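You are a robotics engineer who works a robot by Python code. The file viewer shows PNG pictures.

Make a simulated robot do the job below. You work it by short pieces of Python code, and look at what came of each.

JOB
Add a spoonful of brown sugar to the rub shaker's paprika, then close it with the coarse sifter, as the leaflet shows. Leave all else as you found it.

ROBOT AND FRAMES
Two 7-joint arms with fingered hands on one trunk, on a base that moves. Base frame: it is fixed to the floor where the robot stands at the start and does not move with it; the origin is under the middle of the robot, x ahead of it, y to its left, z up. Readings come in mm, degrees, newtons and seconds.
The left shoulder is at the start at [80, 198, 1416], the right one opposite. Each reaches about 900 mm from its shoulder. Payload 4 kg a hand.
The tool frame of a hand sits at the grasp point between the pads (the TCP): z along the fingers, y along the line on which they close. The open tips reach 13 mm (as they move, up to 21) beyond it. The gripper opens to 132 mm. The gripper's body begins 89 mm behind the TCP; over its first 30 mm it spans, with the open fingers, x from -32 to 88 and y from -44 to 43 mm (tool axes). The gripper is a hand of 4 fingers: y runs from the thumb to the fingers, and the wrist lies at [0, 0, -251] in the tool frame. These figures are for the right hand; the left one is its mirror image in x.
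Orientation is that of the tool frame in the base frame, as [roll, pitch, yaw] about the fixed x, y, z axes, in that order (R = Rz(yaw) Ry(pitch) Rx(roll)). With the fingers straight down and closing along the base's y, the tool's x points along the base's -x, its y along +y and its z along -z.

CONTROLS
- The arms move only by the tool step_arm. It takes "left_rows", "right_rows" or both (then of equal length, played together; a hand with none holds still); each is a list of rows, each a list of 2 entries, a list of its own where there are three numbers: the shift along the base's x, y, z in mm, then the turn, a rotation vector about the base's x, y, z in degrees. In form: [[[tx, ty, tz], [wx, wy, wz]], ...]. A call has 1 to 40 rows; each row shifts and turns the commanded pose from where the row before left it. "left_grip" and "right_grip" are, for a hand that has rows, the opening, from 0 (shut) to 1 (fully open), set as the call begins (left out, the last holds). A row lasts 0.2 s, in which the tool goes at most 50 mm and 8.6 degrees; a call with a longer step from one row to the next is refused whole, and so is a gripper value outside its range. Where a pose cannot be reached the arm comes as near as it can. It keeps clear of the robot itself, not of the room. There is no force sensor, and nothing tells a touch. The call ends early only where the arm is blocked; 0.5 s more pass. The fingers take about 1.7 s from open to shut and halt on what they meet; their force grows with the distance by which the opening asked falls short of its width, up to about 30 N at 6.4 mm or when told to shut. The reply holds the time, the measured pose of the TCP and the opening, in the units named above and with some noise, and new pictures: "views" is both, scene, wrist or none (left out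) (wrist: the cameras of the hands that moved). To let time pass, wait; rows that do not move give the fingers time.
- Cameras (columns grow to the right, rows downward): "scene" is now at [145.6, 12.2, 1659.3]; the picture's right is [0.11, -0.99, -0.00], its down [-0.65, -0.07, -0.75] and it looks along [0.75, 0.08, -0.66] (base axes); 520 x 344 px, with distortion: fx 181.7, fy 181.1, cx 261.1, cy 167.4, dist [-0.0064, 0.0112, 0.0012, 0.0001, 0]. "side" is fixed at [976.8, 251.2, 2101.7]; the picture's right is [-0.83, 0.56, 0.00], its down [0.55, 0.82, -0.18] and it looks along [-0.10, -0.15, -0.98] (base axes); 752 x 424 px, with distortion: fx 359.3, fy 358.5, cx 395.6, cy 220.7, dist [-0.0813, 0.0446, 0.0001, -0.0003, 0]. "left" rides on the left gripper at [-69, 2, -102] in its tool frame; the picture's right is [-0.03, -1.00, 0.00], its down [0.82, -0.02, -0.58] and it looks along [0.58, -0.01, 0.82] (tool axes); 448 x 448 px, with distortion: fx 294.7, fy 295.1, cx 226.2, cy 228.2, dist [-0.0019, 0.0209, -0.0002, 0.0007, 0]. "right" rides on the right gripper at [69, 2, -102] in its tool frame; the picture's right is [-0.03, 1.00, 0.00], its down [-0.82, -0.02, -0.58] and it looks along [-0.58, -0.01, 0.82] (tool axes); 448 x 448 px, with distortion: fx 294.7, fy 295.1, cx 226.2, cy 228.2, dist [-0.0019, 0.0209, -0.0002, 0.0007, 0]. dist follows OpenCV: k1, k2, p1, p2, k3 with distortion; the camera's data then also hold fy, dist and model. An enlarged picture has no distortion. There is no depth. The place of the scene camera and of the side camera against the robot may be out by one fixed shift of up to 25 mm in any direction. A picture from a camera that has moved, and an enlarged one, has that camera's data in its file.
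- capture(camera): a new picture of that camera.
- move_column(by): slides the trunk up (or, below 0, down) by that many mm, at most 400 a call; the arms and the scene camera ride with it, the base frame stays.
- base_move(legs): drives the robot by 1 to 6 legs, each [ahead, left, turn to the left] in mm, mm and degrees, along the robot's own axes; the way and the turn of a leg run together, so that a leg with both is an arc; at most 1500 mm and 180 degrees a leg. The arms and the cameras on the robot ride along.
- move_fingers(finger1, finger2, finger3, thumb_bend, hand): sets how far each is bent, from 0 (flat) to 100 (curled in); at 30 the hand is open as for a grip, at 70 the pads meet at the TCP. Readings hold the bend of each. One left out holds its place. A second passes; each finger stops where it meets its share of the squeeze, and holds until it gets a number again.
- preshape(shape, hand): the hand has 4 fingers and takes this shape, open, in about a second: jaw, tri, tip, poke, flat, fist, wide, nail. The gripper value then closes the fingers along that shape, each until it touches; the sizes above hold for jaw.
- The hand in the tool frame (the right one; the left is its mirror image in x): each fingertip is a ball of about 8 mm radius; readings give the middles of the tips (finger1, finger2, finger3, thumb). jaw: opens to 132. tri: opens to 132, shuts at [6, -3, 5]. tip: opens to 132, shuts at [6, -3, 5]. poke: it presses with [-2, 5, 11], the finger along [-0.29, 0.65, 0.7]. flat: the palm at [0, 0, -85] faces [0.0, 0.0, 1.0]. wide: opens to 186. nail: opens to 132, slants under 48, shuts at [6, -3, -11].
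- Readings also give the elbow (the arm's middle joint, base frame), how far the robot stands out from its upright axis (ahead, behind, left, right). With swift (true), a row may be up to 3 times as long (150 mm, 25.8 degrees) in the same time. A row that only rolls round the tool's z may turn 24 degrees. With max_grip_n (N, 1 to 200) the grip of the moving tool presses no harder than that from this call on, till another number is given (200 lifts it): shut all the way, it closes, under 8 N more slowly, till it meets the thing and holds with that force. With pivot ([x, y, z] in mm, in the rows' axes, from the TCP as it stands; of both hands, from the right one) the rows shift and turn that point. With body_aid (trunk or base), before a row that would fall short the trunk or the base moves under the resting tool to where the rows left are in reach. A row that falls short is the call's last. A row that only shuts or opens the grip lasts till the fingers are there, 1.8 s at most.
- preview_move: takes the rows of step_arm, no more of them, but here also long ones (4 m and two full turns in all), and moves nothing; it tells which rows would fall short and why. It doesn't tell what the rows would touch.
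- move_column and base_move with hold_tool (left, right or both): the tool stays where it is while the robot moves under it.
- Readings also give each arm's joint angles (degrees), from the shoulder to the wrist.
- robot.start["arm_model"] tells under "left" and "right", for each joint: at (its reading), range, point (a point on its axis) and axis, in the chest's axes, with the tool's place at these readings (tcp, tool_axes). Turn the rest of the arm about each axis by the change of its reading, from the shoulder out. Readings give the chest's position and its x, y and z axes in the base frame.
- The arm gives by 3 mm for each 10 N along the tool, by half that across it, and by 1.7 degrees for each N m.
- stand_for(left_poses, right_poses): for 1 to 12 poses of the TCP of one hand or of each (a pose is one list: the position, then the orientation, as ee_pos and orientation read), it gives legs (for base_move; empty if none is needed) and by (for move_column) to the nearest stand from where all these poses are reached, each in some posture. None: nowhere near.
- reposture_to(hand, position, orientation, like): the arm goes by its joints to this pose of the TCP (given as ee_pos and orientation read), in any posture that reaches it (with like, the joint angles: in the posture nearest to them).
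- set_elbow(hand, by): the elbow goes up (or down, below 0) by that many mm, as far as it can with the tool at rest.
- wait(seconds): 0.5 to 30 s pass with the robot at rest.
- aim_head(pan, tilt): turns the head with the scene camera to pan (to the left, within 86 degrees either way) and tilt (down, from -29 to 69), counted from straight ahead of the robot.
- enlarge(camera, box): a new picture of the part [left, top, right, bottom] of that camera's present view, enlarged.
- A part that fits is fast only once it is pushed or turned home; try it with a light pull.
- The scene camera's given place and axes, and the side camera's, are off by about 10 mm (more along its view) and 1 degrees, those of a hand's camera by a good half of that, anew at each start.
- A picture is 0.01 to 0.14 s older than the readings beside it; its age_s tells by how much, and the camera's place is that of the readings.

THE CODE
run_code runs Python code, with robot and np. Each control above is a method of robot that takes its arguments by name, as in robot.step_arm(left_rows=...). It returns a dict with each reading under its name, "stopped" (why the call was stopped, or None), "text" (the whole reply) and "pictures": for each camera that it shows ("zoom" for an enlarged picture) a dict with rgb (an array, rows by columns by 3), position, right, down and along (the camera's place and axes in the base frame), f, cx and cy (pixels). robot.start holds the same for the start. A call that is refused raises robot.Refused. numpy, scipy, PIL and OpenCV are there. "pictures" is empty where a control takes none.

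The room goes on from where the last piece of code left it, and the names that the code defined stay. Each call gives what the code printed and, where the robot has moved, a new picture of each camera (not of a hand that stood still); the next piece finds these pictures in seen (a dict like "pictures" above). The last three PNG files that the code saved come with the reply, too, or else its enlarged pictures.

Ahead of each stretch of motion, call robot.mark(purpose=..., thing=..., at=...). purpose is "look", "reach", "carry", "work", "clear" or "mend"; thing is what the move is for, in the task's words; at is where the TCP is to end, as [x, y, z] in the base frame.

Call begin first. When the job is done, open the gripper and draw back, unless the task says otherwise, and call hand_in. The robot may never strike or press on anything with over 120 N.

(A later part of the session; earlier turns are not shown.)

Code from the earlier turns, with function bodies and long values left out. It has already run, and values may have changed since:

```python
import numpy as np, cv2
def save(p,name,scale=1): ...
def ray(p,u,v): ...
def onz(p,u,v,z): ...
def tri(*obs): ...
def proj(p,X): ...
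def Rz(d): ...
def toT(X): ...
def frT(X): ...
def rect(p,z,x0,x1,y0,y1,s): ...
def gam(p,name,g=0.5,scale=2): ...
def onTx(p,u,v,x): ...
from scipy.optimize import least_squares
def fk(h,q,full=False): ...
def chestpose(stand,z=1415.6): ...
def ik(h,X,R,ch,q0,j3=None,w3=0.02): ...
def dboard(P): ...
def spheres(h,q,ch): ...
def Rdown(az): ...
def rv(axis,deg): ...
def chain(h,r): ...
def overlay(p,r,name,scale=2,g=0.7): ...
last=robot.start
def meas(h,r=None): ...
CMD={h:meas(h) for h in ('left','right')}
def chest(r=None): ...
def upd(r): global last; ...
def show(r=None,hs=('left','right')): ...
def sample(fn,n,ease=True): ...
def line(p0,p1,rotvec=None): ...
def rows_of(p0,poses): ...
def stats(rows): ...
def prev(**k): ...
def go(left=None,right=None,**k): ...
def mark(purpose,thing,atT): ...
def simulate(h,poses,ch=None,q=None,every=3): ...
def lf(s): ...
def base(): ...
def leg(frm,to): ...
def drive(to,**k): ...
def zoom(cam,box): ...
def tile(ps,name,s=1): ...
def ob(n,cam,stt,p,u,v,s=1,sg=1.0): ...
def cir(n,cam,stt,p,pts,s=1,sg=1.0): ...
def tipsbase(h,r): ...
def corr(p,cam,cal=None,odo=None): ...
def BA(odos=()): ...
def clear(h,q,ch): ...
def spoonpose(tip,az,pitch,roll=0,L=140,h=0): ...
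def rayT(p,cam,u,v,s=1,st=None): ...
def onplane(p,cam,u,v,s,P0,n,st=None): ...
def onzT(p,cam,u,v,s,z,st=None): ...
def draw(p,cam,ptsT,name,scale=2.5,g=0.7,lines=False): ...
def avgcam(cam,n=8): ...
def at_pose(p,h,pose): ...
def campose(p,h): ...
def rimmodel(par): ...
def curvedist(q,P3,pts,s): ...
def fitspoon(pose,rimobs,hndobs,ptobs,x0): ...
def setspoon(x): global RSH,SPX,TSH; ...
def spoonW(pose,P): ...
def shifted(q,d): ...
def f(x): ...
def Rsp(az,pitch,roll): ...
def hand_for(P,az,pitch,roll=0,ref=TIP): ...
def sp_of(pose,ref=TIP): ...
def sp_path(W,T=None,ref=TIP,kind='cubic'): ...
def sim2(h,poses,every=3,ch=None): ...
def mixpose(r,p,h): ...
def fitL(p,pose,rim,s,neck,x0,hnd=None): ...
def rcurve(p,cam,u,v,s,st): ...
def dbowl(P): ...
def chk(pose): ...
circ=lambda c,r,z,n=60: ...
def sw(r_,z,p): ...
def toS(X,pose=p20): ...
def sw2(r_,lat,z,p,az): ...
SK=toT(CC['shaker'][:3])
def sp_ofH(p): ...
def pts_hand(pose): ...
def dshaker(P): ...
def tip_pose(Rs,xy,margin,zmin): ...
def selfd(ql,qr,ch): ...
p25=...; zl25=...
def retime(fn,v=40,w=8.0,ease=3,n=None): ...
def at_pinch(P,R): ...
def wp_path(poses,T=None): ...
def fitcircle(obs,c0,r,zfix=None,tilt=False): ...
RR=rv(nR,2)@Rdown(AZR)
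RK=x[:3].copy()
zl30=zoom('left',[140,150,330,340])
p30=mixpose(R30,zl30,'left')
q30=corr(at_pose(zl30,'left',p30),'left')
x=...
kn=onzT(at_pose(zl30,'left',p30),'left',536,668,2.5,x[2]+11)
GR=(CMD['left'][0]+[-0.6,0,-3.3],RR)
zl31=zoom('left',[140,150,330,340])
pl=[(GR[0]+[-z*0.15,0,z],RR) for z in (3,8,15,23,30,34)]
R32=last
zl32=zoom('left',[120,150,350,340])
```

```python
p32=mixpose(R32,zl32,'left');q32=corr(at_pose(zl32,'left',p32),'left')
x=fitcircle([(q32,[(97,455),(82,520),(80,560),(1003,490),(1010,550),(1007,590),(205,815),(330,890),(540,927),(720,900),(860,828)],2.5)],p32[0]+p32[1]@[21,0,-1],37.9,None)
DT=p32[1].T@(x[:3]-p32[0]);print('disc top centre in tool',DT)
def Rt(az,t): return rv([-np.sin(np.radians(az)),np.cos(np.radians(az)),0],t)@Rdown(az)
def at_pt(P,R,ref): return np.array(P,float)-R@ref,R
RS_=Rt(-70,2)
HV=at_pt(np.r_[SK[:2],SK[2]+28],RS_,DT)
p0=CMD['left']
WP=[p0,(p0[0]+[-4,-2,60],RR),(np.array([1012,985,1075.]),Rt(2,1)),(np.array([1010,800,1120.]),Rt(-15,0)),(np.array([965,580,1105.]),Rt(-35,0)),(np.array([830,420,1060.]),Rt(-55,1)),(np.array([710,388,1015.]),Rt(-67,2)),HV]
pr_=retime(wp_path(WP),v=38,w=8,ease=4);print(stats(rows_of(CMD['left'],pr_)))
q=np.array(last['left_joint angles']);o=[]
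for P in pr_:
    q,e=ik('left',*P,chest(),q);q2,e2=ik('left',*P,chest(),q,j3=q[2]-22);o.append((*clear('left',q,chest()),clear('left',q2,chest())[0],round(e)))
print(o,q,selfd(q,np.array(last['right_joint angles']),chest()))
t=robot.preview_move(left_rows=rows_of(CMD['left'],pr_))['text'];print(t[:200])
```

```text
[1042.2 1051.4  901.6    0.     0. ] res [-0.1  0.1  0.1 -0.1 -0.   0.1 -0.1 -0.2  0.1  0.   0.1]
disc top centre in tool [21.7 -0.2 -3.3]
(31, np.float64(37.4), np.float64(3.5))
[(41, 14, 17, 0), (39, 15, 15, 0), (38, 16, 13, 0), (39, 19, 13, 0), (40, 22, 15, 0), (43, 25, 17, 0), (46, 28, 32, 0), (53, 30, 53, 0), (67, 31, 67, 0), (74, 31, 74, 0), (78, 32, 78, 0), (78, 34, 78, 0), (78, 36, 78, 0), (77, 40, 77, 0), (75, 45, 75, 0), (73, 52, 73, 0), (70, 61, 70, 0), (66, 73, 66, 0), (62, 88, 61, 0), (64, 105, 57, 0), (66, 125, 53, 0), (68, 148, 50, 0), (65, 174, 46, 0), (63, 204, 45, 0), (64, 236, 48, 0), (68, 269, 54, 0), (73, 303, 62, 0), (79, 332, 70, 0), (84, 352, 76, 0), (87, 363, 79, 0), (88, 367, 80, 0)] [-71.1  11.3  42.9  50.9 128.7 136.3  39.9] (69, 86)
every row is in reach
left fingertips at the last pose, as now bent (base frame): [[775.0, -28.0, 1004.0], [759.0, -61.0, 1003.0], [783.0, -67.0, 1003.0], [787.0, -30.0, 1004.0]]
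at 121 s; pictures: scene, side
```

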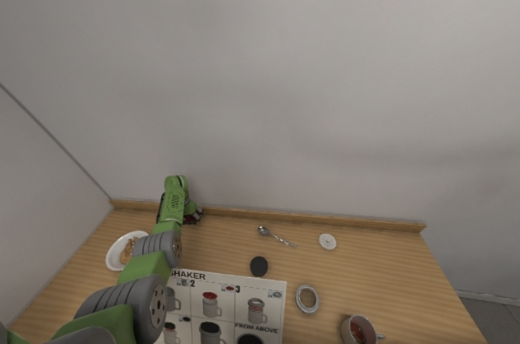

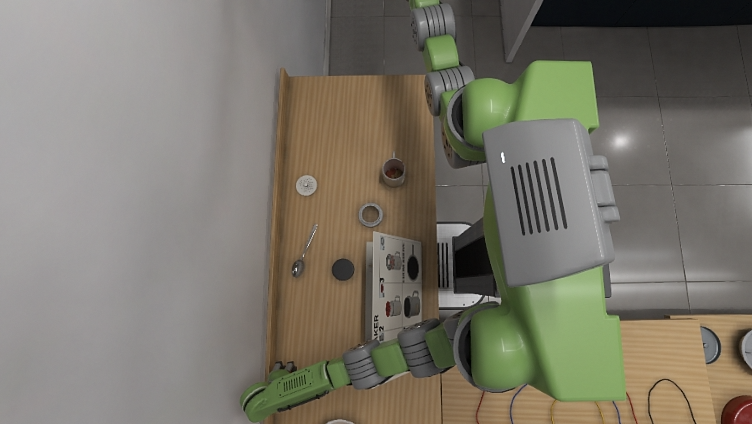

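```python
go(left=pr_);show(hs=('left',));print(last['left_fingertips'])
R33=last;zl33=zoom('left',[100,40,370,340]);p33=mixpose(R33,zl33,'left');print(p33[0]-CMD['left'][0])
disc=lambda p:circ(p[0]+p[1]@DT,37.9,(p[0]+p[1]@DT)[2])
draw(at_pose(zl33,'left',p33),'left',np.vstack([circ(SK,38.1,SK[2]),disc(p33)]),'a.png',2.5,0.6);
zd33=zoom('side',[360,130,430,205]);draw(zd33,'side',np.vstack([circ(SK,38.1,SK[2]),disc(p33)]),'b.png',1.5);
zs33=zoom('scene',[320,285,400,344]);draw(zs33,'scene',np.vstack([circ(SK,38.1,SK[2]),disc(p33)]),'c.png',2);
```

```text
t 128.0 stopped None base [435.3 653.2] -0.1 chest z 1433.1
left T [671.4 388.9 992.3] err [-3.3 -0.8  1.3] rot err [0.2 0.2 0.1] w 3.1 q [-71.3, 8.1, 51.2, 43.5, 131.5, 132.5, 43.0] clear (96, 371)
[[-17.2, 3.9, -10.6], [17.4, 11.9, -11.0], [17.9, -11.7, -10.7], [-19.3, -7.7, -11.2]]
[-3.9 -0.6  1. ]
at 128 s; pictures: scene, left, side, a.png, b.png, c.png
```

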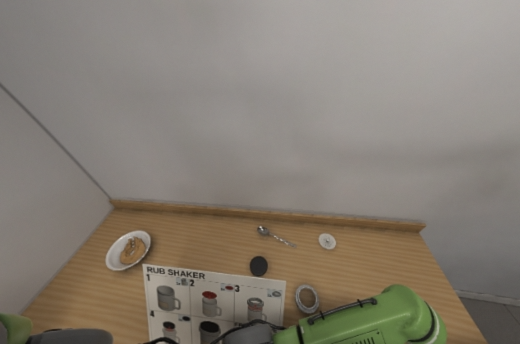

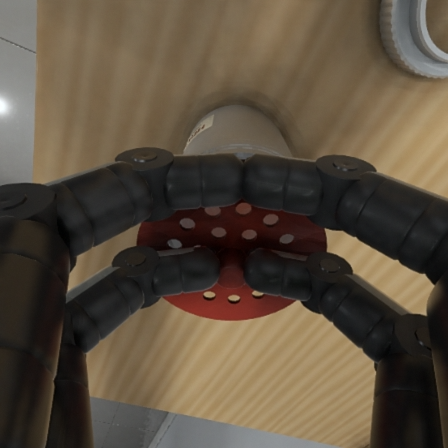

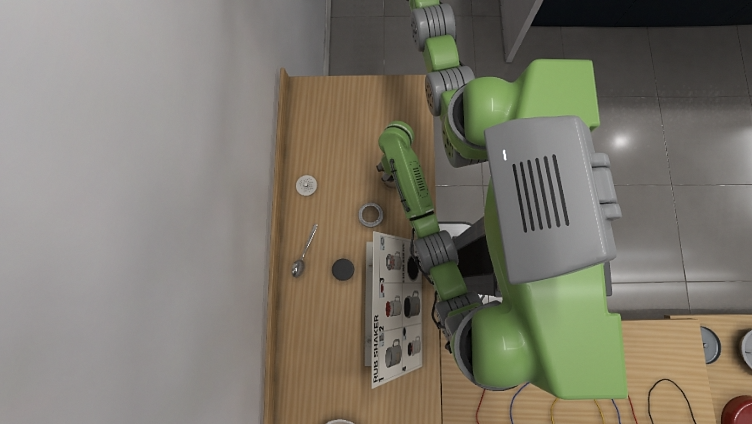

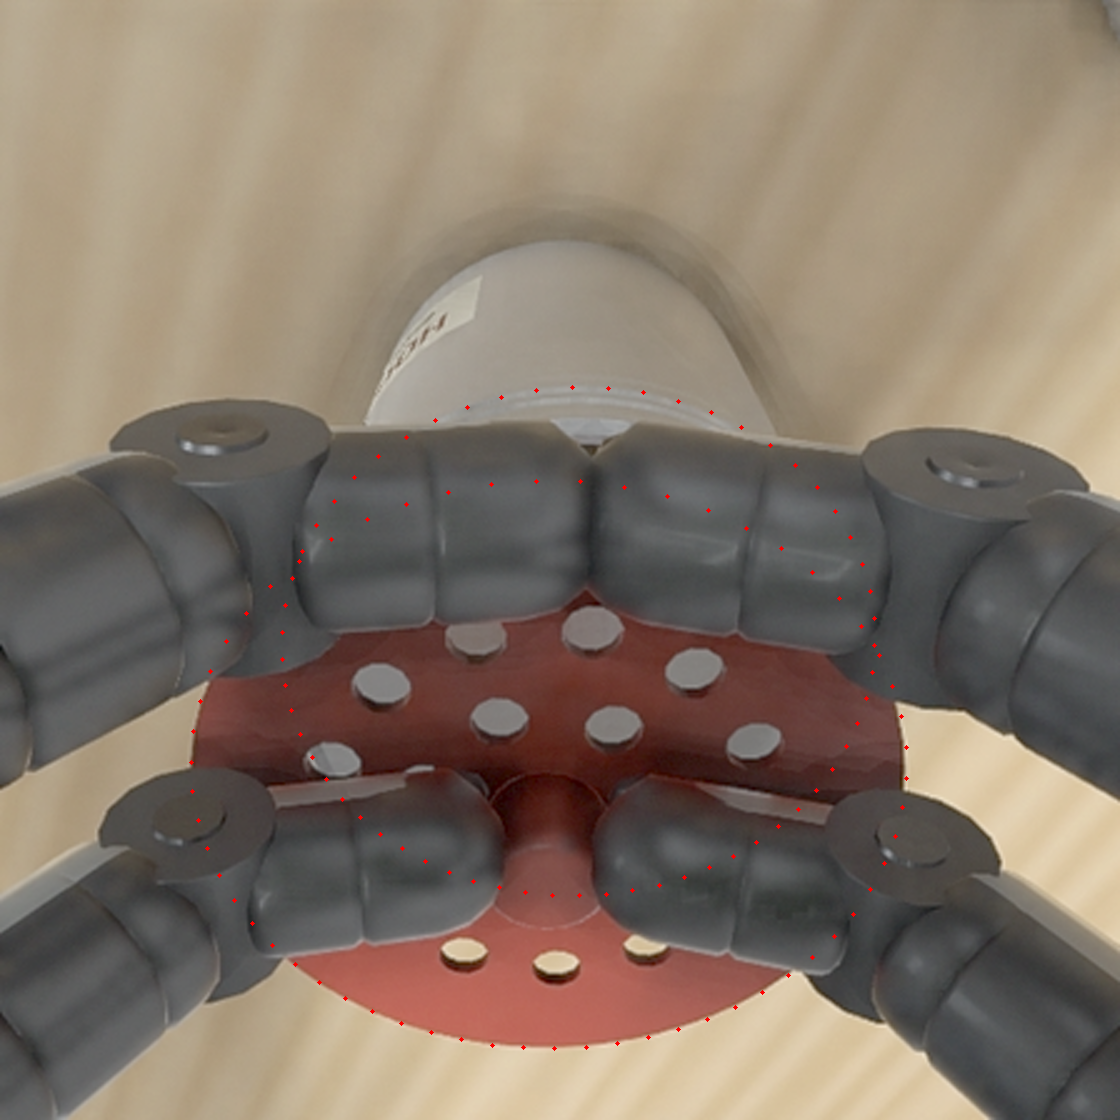

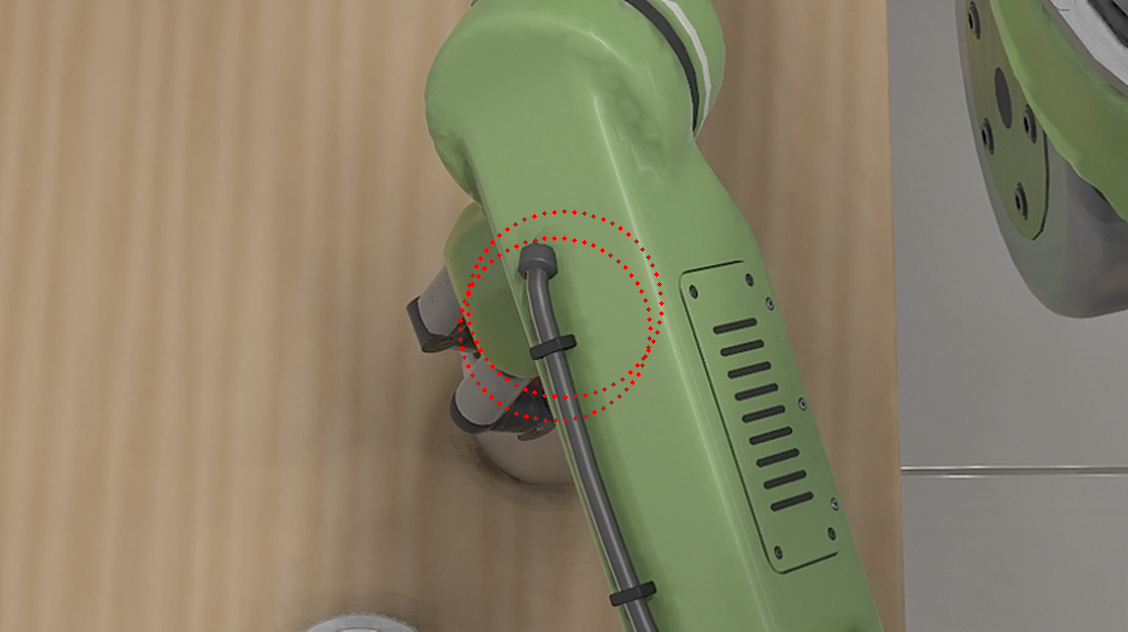

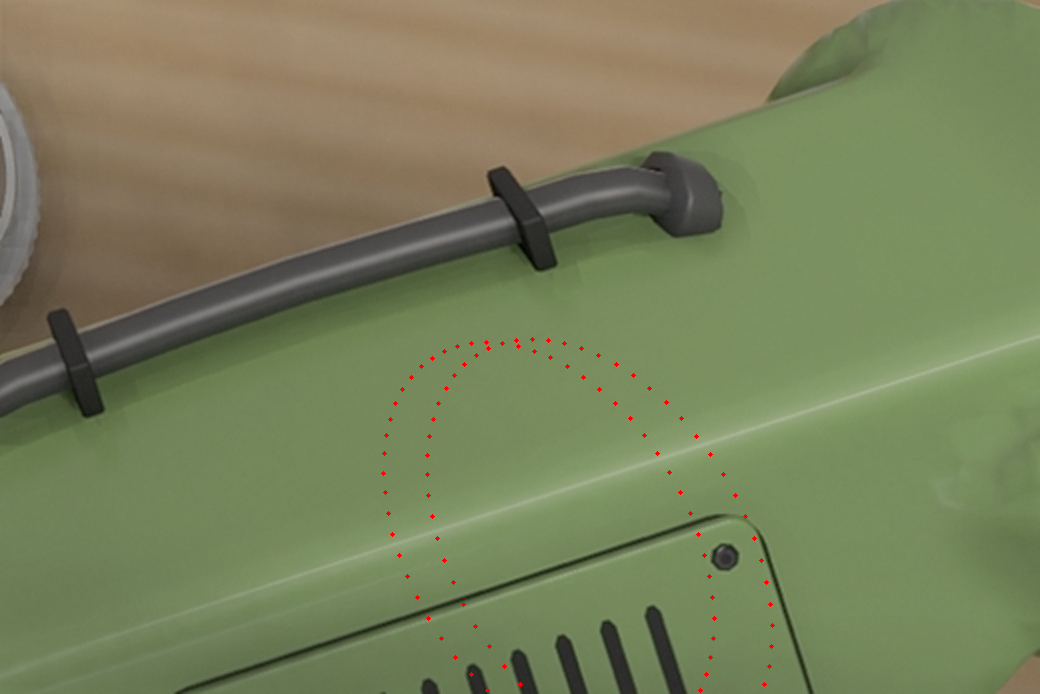

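```python
zl33b=zoom('left',[175,80,305,190]);gam(zl33b,'a.png',0.9,3)
zl33c=zoom('left',[135,190,335,330]);gam(zl33c,'b.png',0.6,3)
# ridge heights from the earlier close view
q25=corr(at_pose(zl25,'left',p25),'left')
x=fitcircle([(q25,[(187,470),(225,350),(320,309),(215,630),(300,765),(470,856),(570,810),(608,660),(580,540)],2)],SK,38.1,None)
c=x[:3]
for nm,pts in (('r1',[(156,500),(185,640),(260,770),(400,866)]),('r2',[(140,520),(170,660),(250,790),(400,886)])):
    def f(y):
        P=circ(c,38.4,c[2]-y[0],120);return curvedist(q25,np.vstack([P,P[:1]]),pts,2)
    s=least_squares(f,[7. if nm=='r1' else 12.]);print(nm,s.x,s.fun)
```

```text
[682.1 366.5 963.2   0.    0. ] res [ 0.2 -0.4  0.2  0.   0.1 -0.  -0.2  0.   0.2]
r1 [5.] [-0.7  0.1  0.2  0.3]
r2 [8.8] [-0.6  0.2  0.5 -0.5]
at 128 s; pictures: a.png, b.png
```

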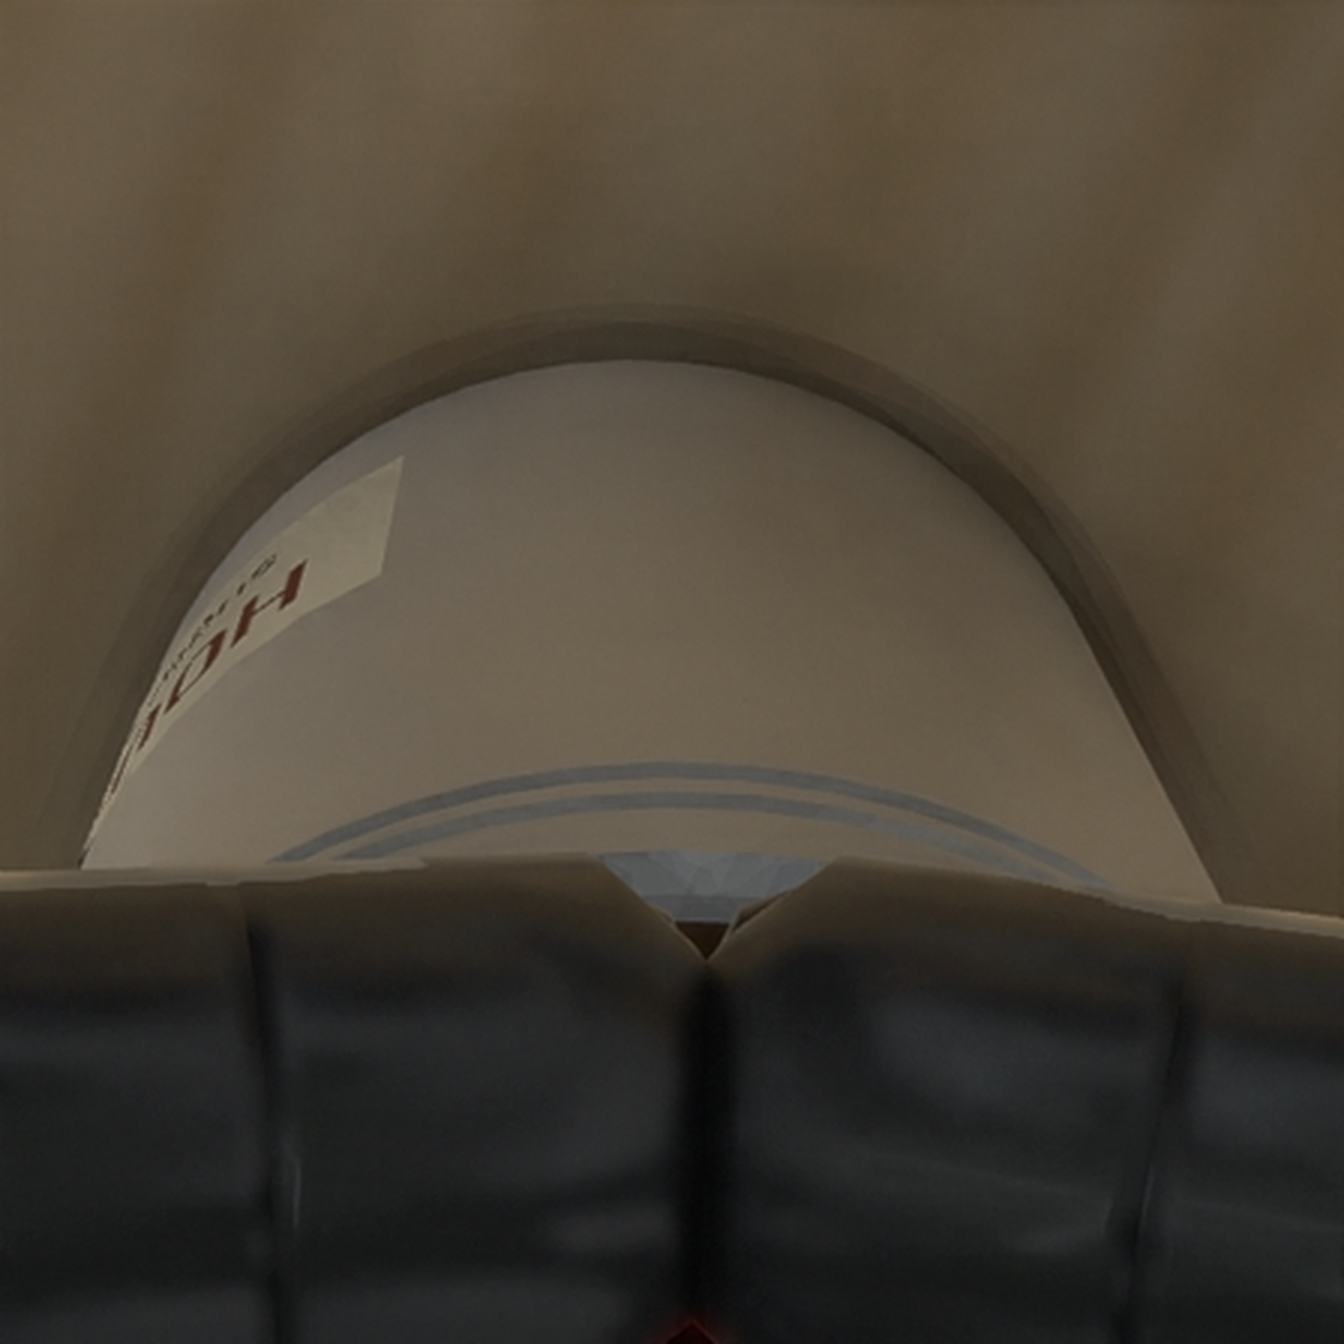

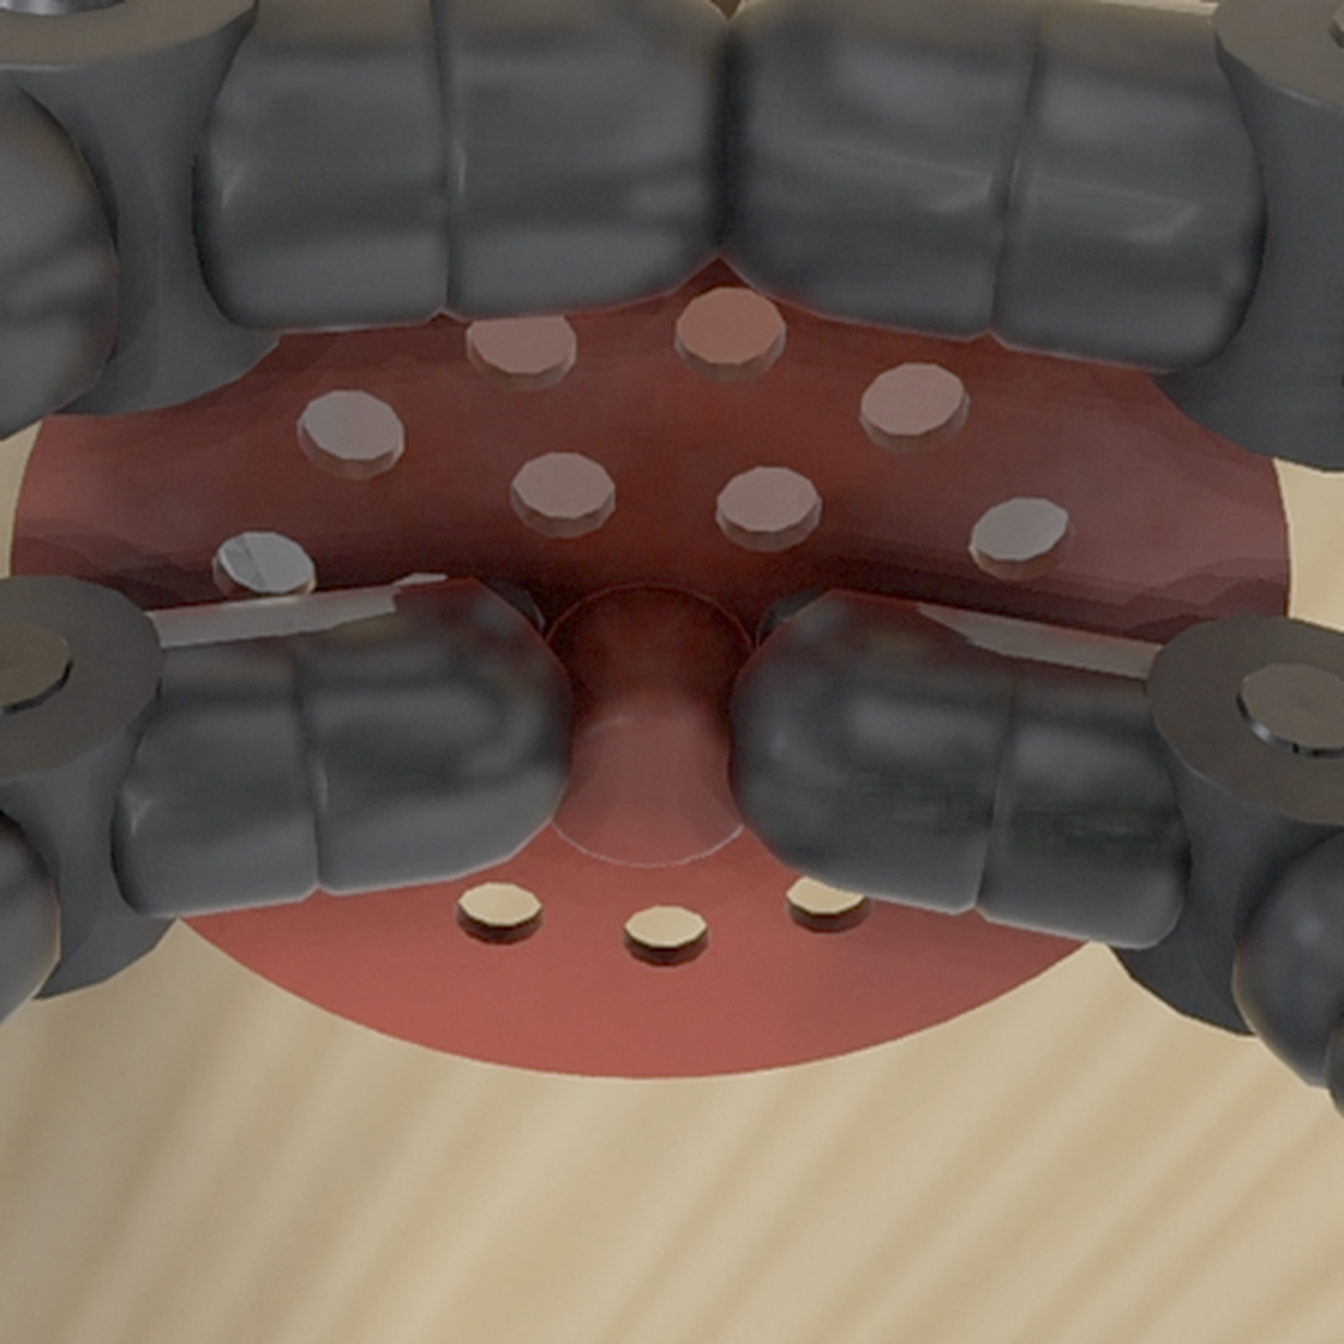

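```python
def C2(c,r,z): P=circ(c,r,z,120);return np.vstack([P,P[:1]])
def sil(q,c,r,pts,s):
    E=[]
    for u,v in pts:
        o,d=ray(q,(u+.5)/s-.5,(v+.5)/s-.5);o=toT(o)[:2];d=toT(d)[:2];d/=np.linalg.norm(d);w=np.array(c[:2])-o
        E.append(abs(w[0]*d[1]-w[1]*d[0])-r)
    return np.array(E)
qb=corr(at_pose(zl33b,'left',p33),'left');qc=corr(at_pose(zl33c,'left',p33),'left')
def f(x):
    return np.concatenate([0.6*curvedist(qb,C2(x,x[3],x[2]-100),[(635,359),(450,393),(300,480),(820,392),(980,500)],3),
      curvedist(qb,C2(x,38.45,x[2]-8.8),[(670,769),(480,790),(300,848),(880,795),(1090,884)],3),
      curvedist(qb,C2(x,38.45,x[2]-5),[(670,800),(480,817),(370,846),(860,821)],3),
      curvedist(qb,C2(x,38.1,x[2]),[(700,851),(610,854),(800,855)],3),
      curvedist(qc,C2(x,35.2,x[2]),[(248,555),(268,585)],3)*0.5,
      sil(qb,x,38.1,[(85,850),(130,745),(1150,765),(1215,890)],3),[(x[2]-965.5)*0.3,(x[3]-38)*1]])
s=least_squares(f,np.r_[SK,38]);print(s.x,s.fun)
SK2=s.x[:3].copy()
x=fitcircle([(qc,[(42,420),(20,490),(12,560),(1276,465),(1289,540),(1289,605),(182,920),(400,1040),(650,1078),(880,1040),(1085,943)],3)],p33[0]+p33[1]@DT,37.9,None,True)
DT=p33[1].T@(x[:3]-p33[0]);print(DT,'offset disc->shaker',SK2-x[:3])
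```

```text
[683.2 365.8 965.1  38.1] [-0.1 -0.1 -0.  -0.1  0.2 -0.1 -0.  -0.1 -0.1  0.   0.  -0.1 -0.1  0.
  0.2  0.3 -0.   0.   0.2  0.  -0.1 -0.1  0.  -0.1  0.1]
[678.7 368.2 994.3   0.2   0.8] res [-0.  -0.   0.1  0.   0.  -0.   0.  -0.1 -0.   0.2 -0.1]
[22.1 -0.3 -3.1] offset disc->shaker [  4.6  -2.4 -29.2]
at 128 s; pictures: none, as the robot has not moved
```

```python
P=(CMD['left'][0]+[4.6,-2.4,-20],CMD['left'][1])
pl=sample(line(CMD['left'],P),5)
go(left=pl+[P]);show(hs=('left',))
R34=last;zl34=zoom('left',[150,80,330,200]);p34=mixpose(R34,zl34,'left');print(p34[0]-CMD['left'][0],p34[0]+p34[1]@DT)
draw(at_pose(zl34,'left',p34),'left',np.vstack([circ(SK2,38.1,SK2[2]-100),circ(SK2,38.45,SK2[2]-8.8),disc(p34)]),'a.png',3,0.8);
zl34b=zoom('left',[135,190,335,330]);gam(zl34b,'b.png',0.6,2)
```

```text
t 129.3 stopped None base [435.2 653.1] -0.1 chest z 1433.1
left T [675.2 385.1 972.2] err [-4.1 -2.1  1.2] rot err [0.2 0.2 0.2] w 3.1 q [-70.8, 9.5, 48.5, 41.7, 134.9, 127.2, 45.9] clear (89, 365)
[-3.7 -2.1  1.5] [683.5 364.4 974.8]
at 129 s; pictures: scene, left, side, a.png, b.png
```

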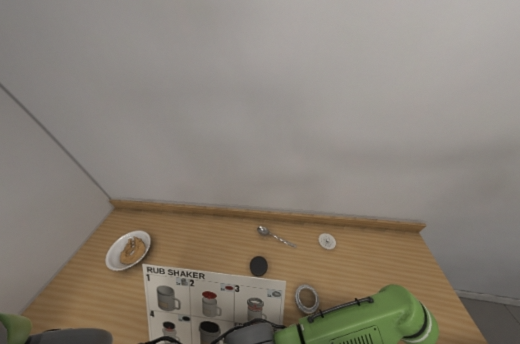

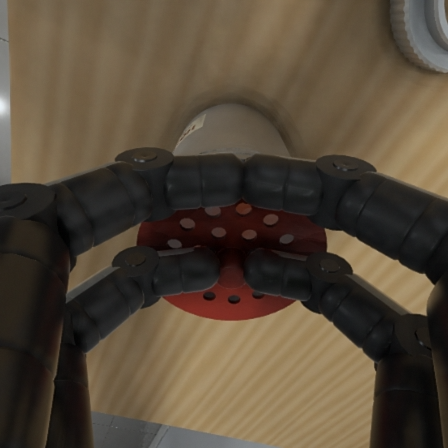

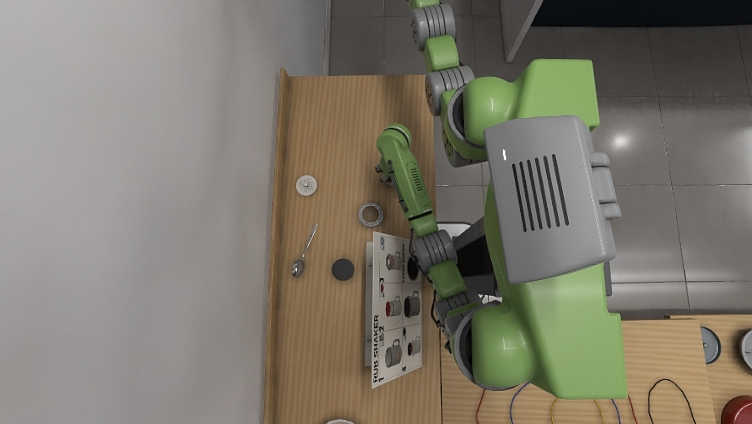

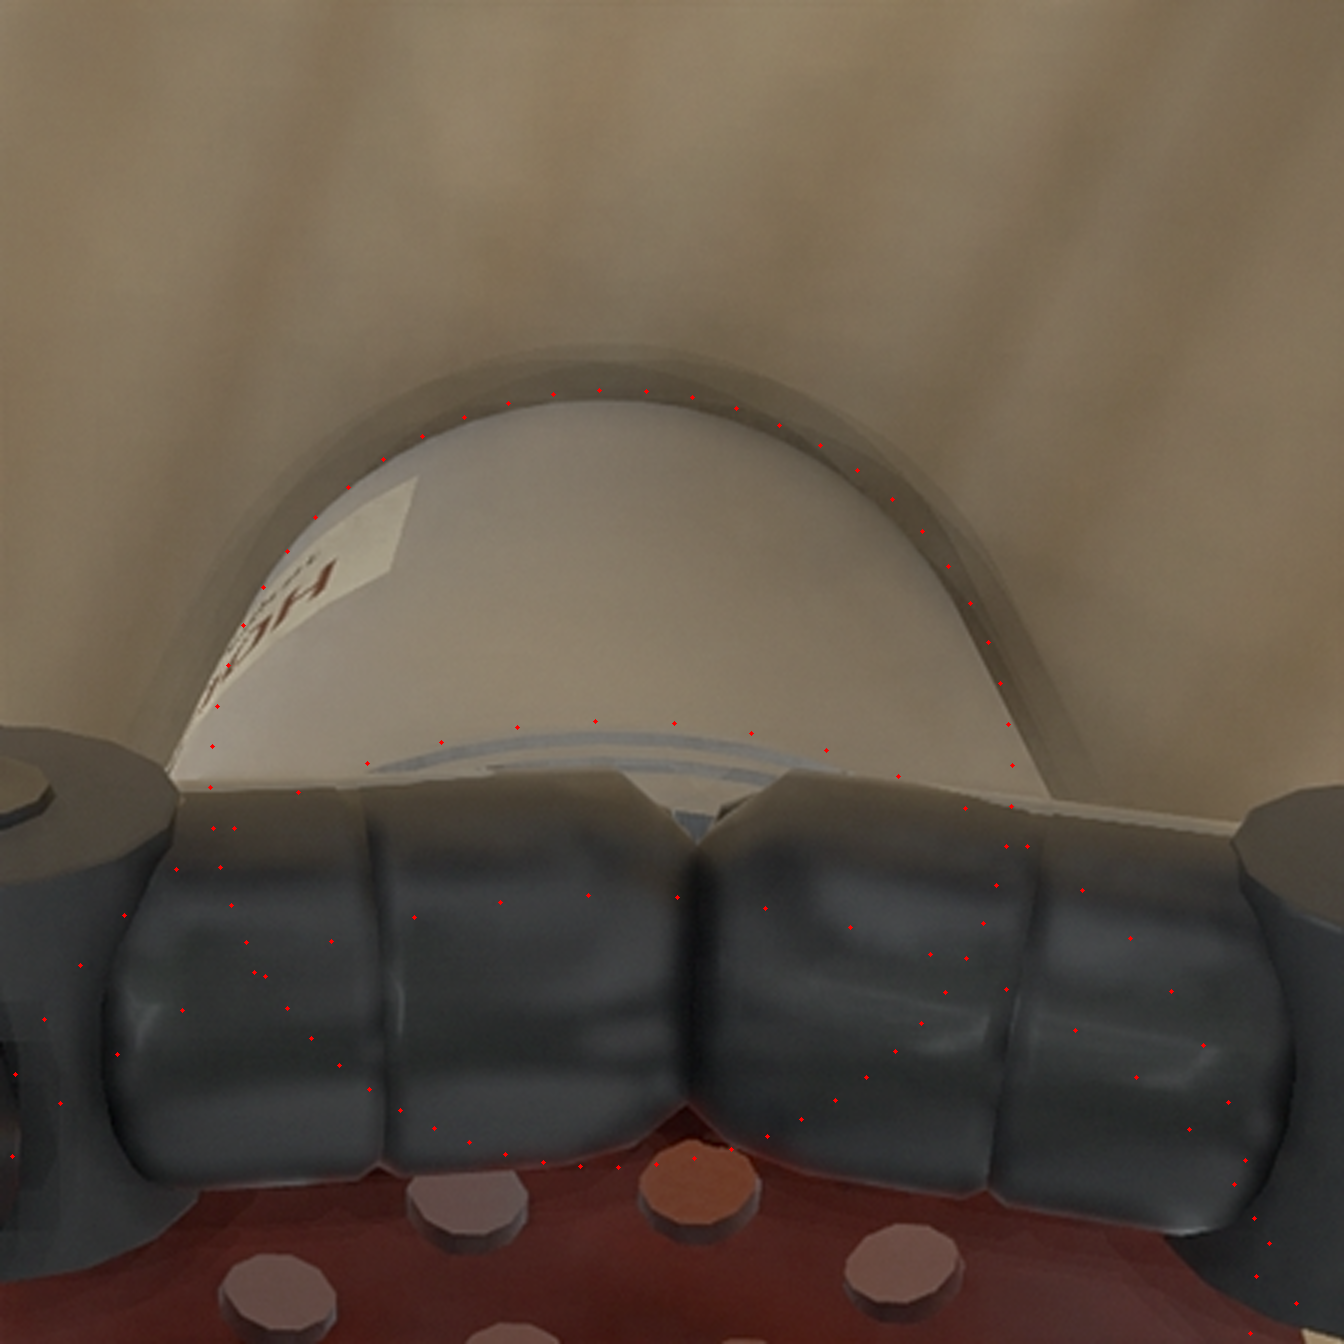

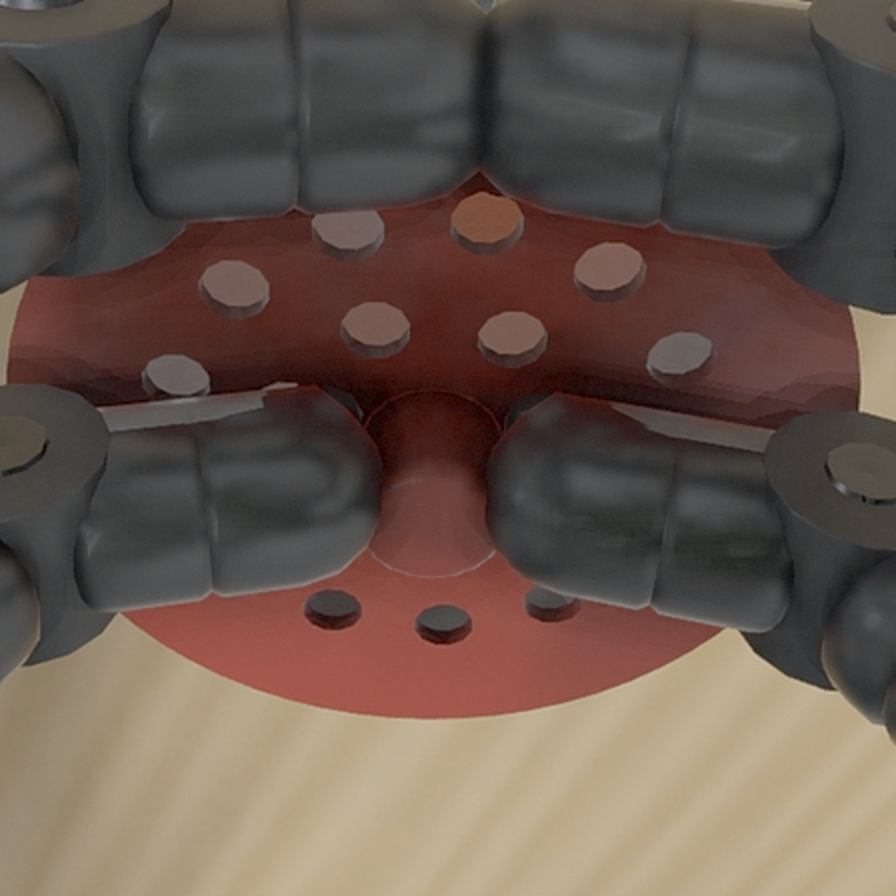

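```python
print(CMD['left'], meas('left'))
```

```text
(array([679.3, 387.2, 971. ]), array([[ 0.3, -0.9, -0. ],
       [-0.9, -0.3,  0. ],
       [-0. ,  0. , -1. ]])) (array([675.2, 385.1, 972.2]), array([[ 0.3, -0.9, -0. ],
       [-0.9, -0.3,  0. ],
       [-0. ,  0. , -1. ]]))
at 129 s; pictures: none, as the robot has not moved
```

```python
X0,R0=CMD['left']
tg=(X0+np.array([0,0,-8.0]),R0)
mark('carry','coarse sifter',meas('left')[0]+[0,0,-8])
r=go(left=sample(line(CMD['left'],tg),4,0.3),views='wrist')
show(hs=('left',))
p=r['pictures']['left'];pm=mixpose(r,p,'left');print(pm[0]+pm[1]@DT)
z=zoom('left',[110,130,340,360])
gam(z,'a.png',0.7,1.6)
```

```text
t 130.6 stopped None base [435.2 653.1] -0.1 chest z 1433.2
left T [676.7 385.7 964.3] err [-2.6 -1.5  1.3] rot err [0.1 0.1 0.2] w 2.8 q [-70.8, 9.8, 47.0, 42.0, 136.0, 125.5, 46.9] clear (87, 366)
[684.  365.1 966.9]
at 131 s; pictures: scene, left, side, a.png
```

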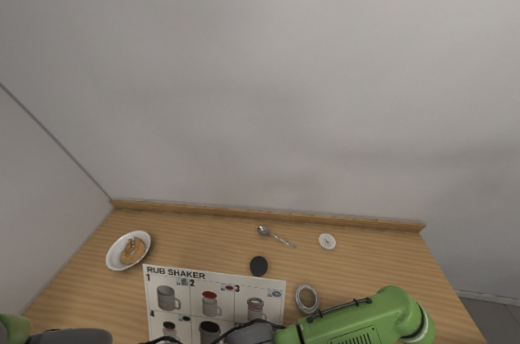

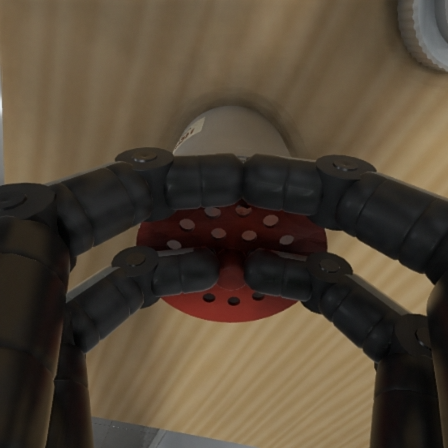

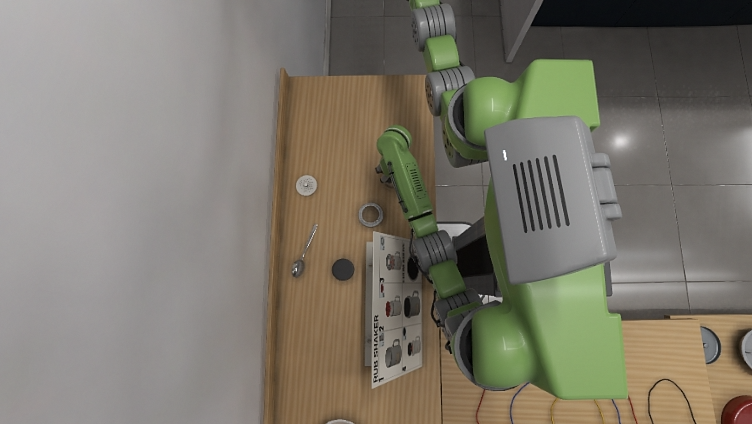

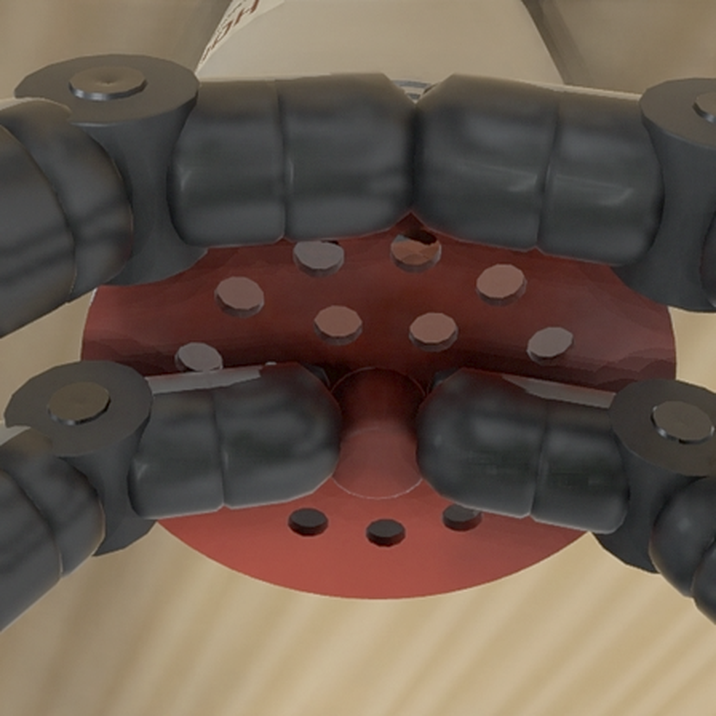

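```python
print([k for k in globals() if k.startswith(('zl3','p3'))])
q=at_pose(z,'left',pm) if False else z
pose=campose(z,'left')
pts=np.vstack([disc(pose),circ(SK2[:2],38.1,861.5)])
draw(z,'left',pts,'a.png',1.6)
zb=zoom('left',[160,90,310,200]);gam(zb,'b.png',0.7,1.6)
```

```text
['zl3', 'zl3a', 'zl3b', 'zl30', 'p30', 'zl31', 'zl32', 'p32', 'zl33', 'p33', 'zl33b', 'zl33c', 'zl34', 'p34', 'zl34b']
at 131 s; pictures: a.png, b.png
```

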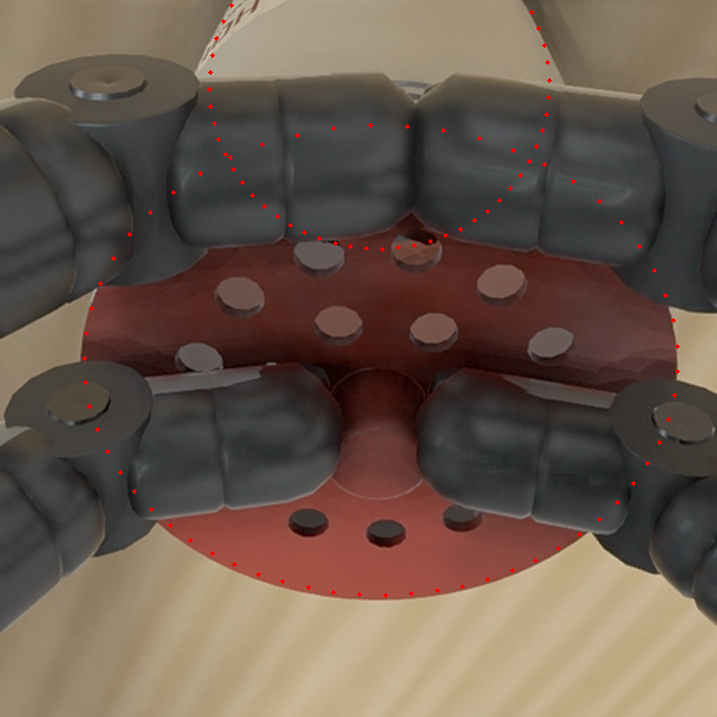

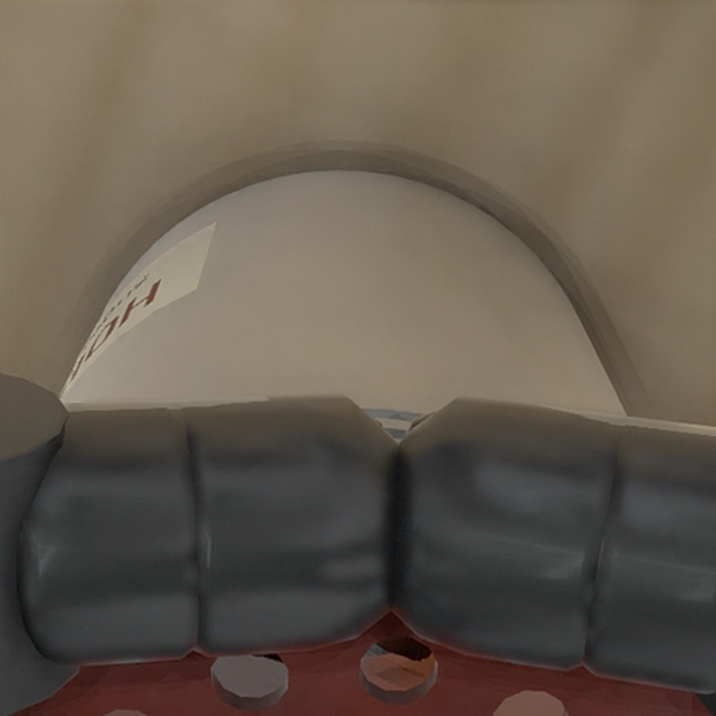

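```python
X0,R0=CMD['left']
mark('clear','coarse sifter',meas('left')[0]+[0,0,45])
r=go(left=[(X0,R0)],left_grip=0.2)
print(r['left_gripper_width'],meas('left')[0])
print({k:v for k,v in r.items() if 'tip' in k and 'left' in k})
tg=(X0+np.array([0,0,45.0]),R0)
r=go(left=sample(line(CMD['left'],tg),5,0.4),left_grip=0.5,views='wrist')
show(hs=('left',))
p=r['pictures']['left'];p35=mixpose(r,p,'left')
zl35=zoom('left',[120,150,330,360])
gam(zl35,'a.png',0.7,1.6)
```

```text
27.2 [676.5 386.2 964.4]
{'left_fingertips': [[-18.3, 21.7, -10.7], [18.0, 21.9, -10.8], [17.6, -21.7, -10.6], [-19.1, -21.5, -11.1]]}
t 133.4 stopped None base [435.2 653.1] -0.1 chest z 1433.1
left T [ 675.4  385.  1009.2] err [-3.9 -2.2  1.2] rot err [-0.2 -0.1 -0.3] w 66.3 q [-70.8, 8.4, 54.5, 41.2, 130.4, 134.2, 40.8] clear (100, 366)
at 133 s; pictures: scene, left, side, a.png
```

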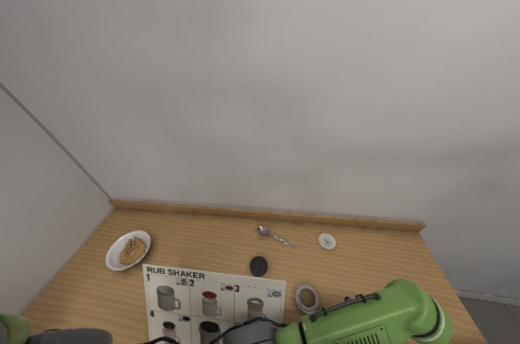

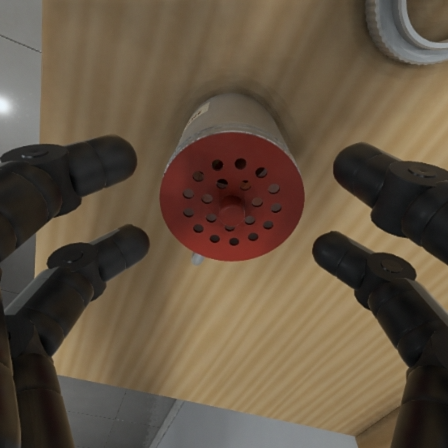

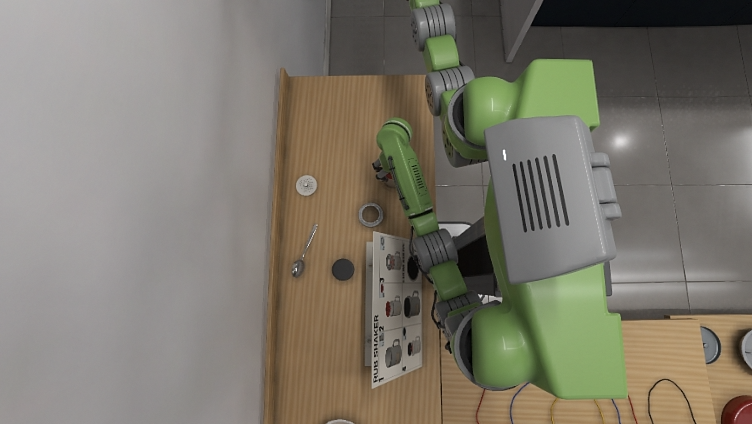

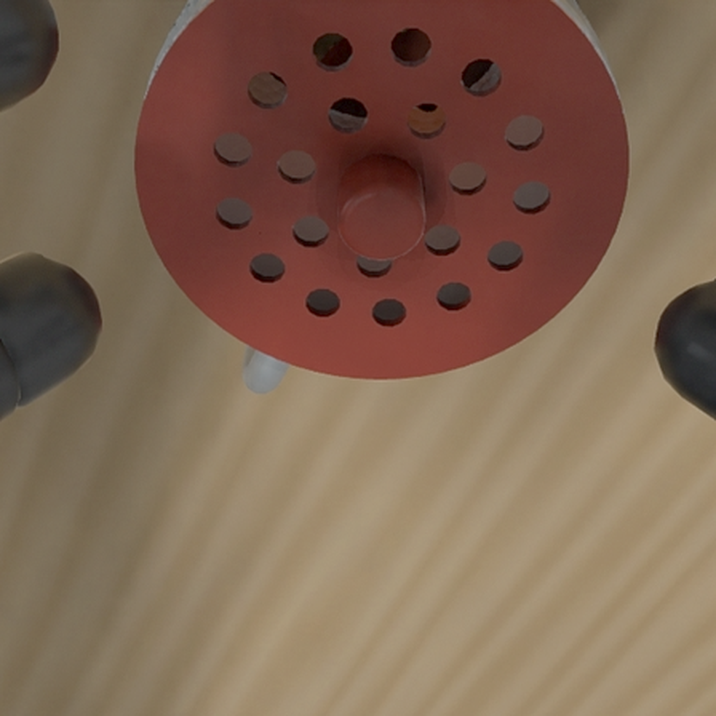

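```python
zl35a=zoom('left',[150,85,320,265]);gam(zl35a,'a.png',0.7,1.8)
zl35b=zoom('left',[195,110,275,160]);gam(zl35b,'b.png',0.6,1.6)
zl35c=zoom('left',[350,0,448,80]);gam(zl35c,'c.png',0.7,1.6)
```

```text
at 133 s; pictures: a.png, b.png, c.png
```

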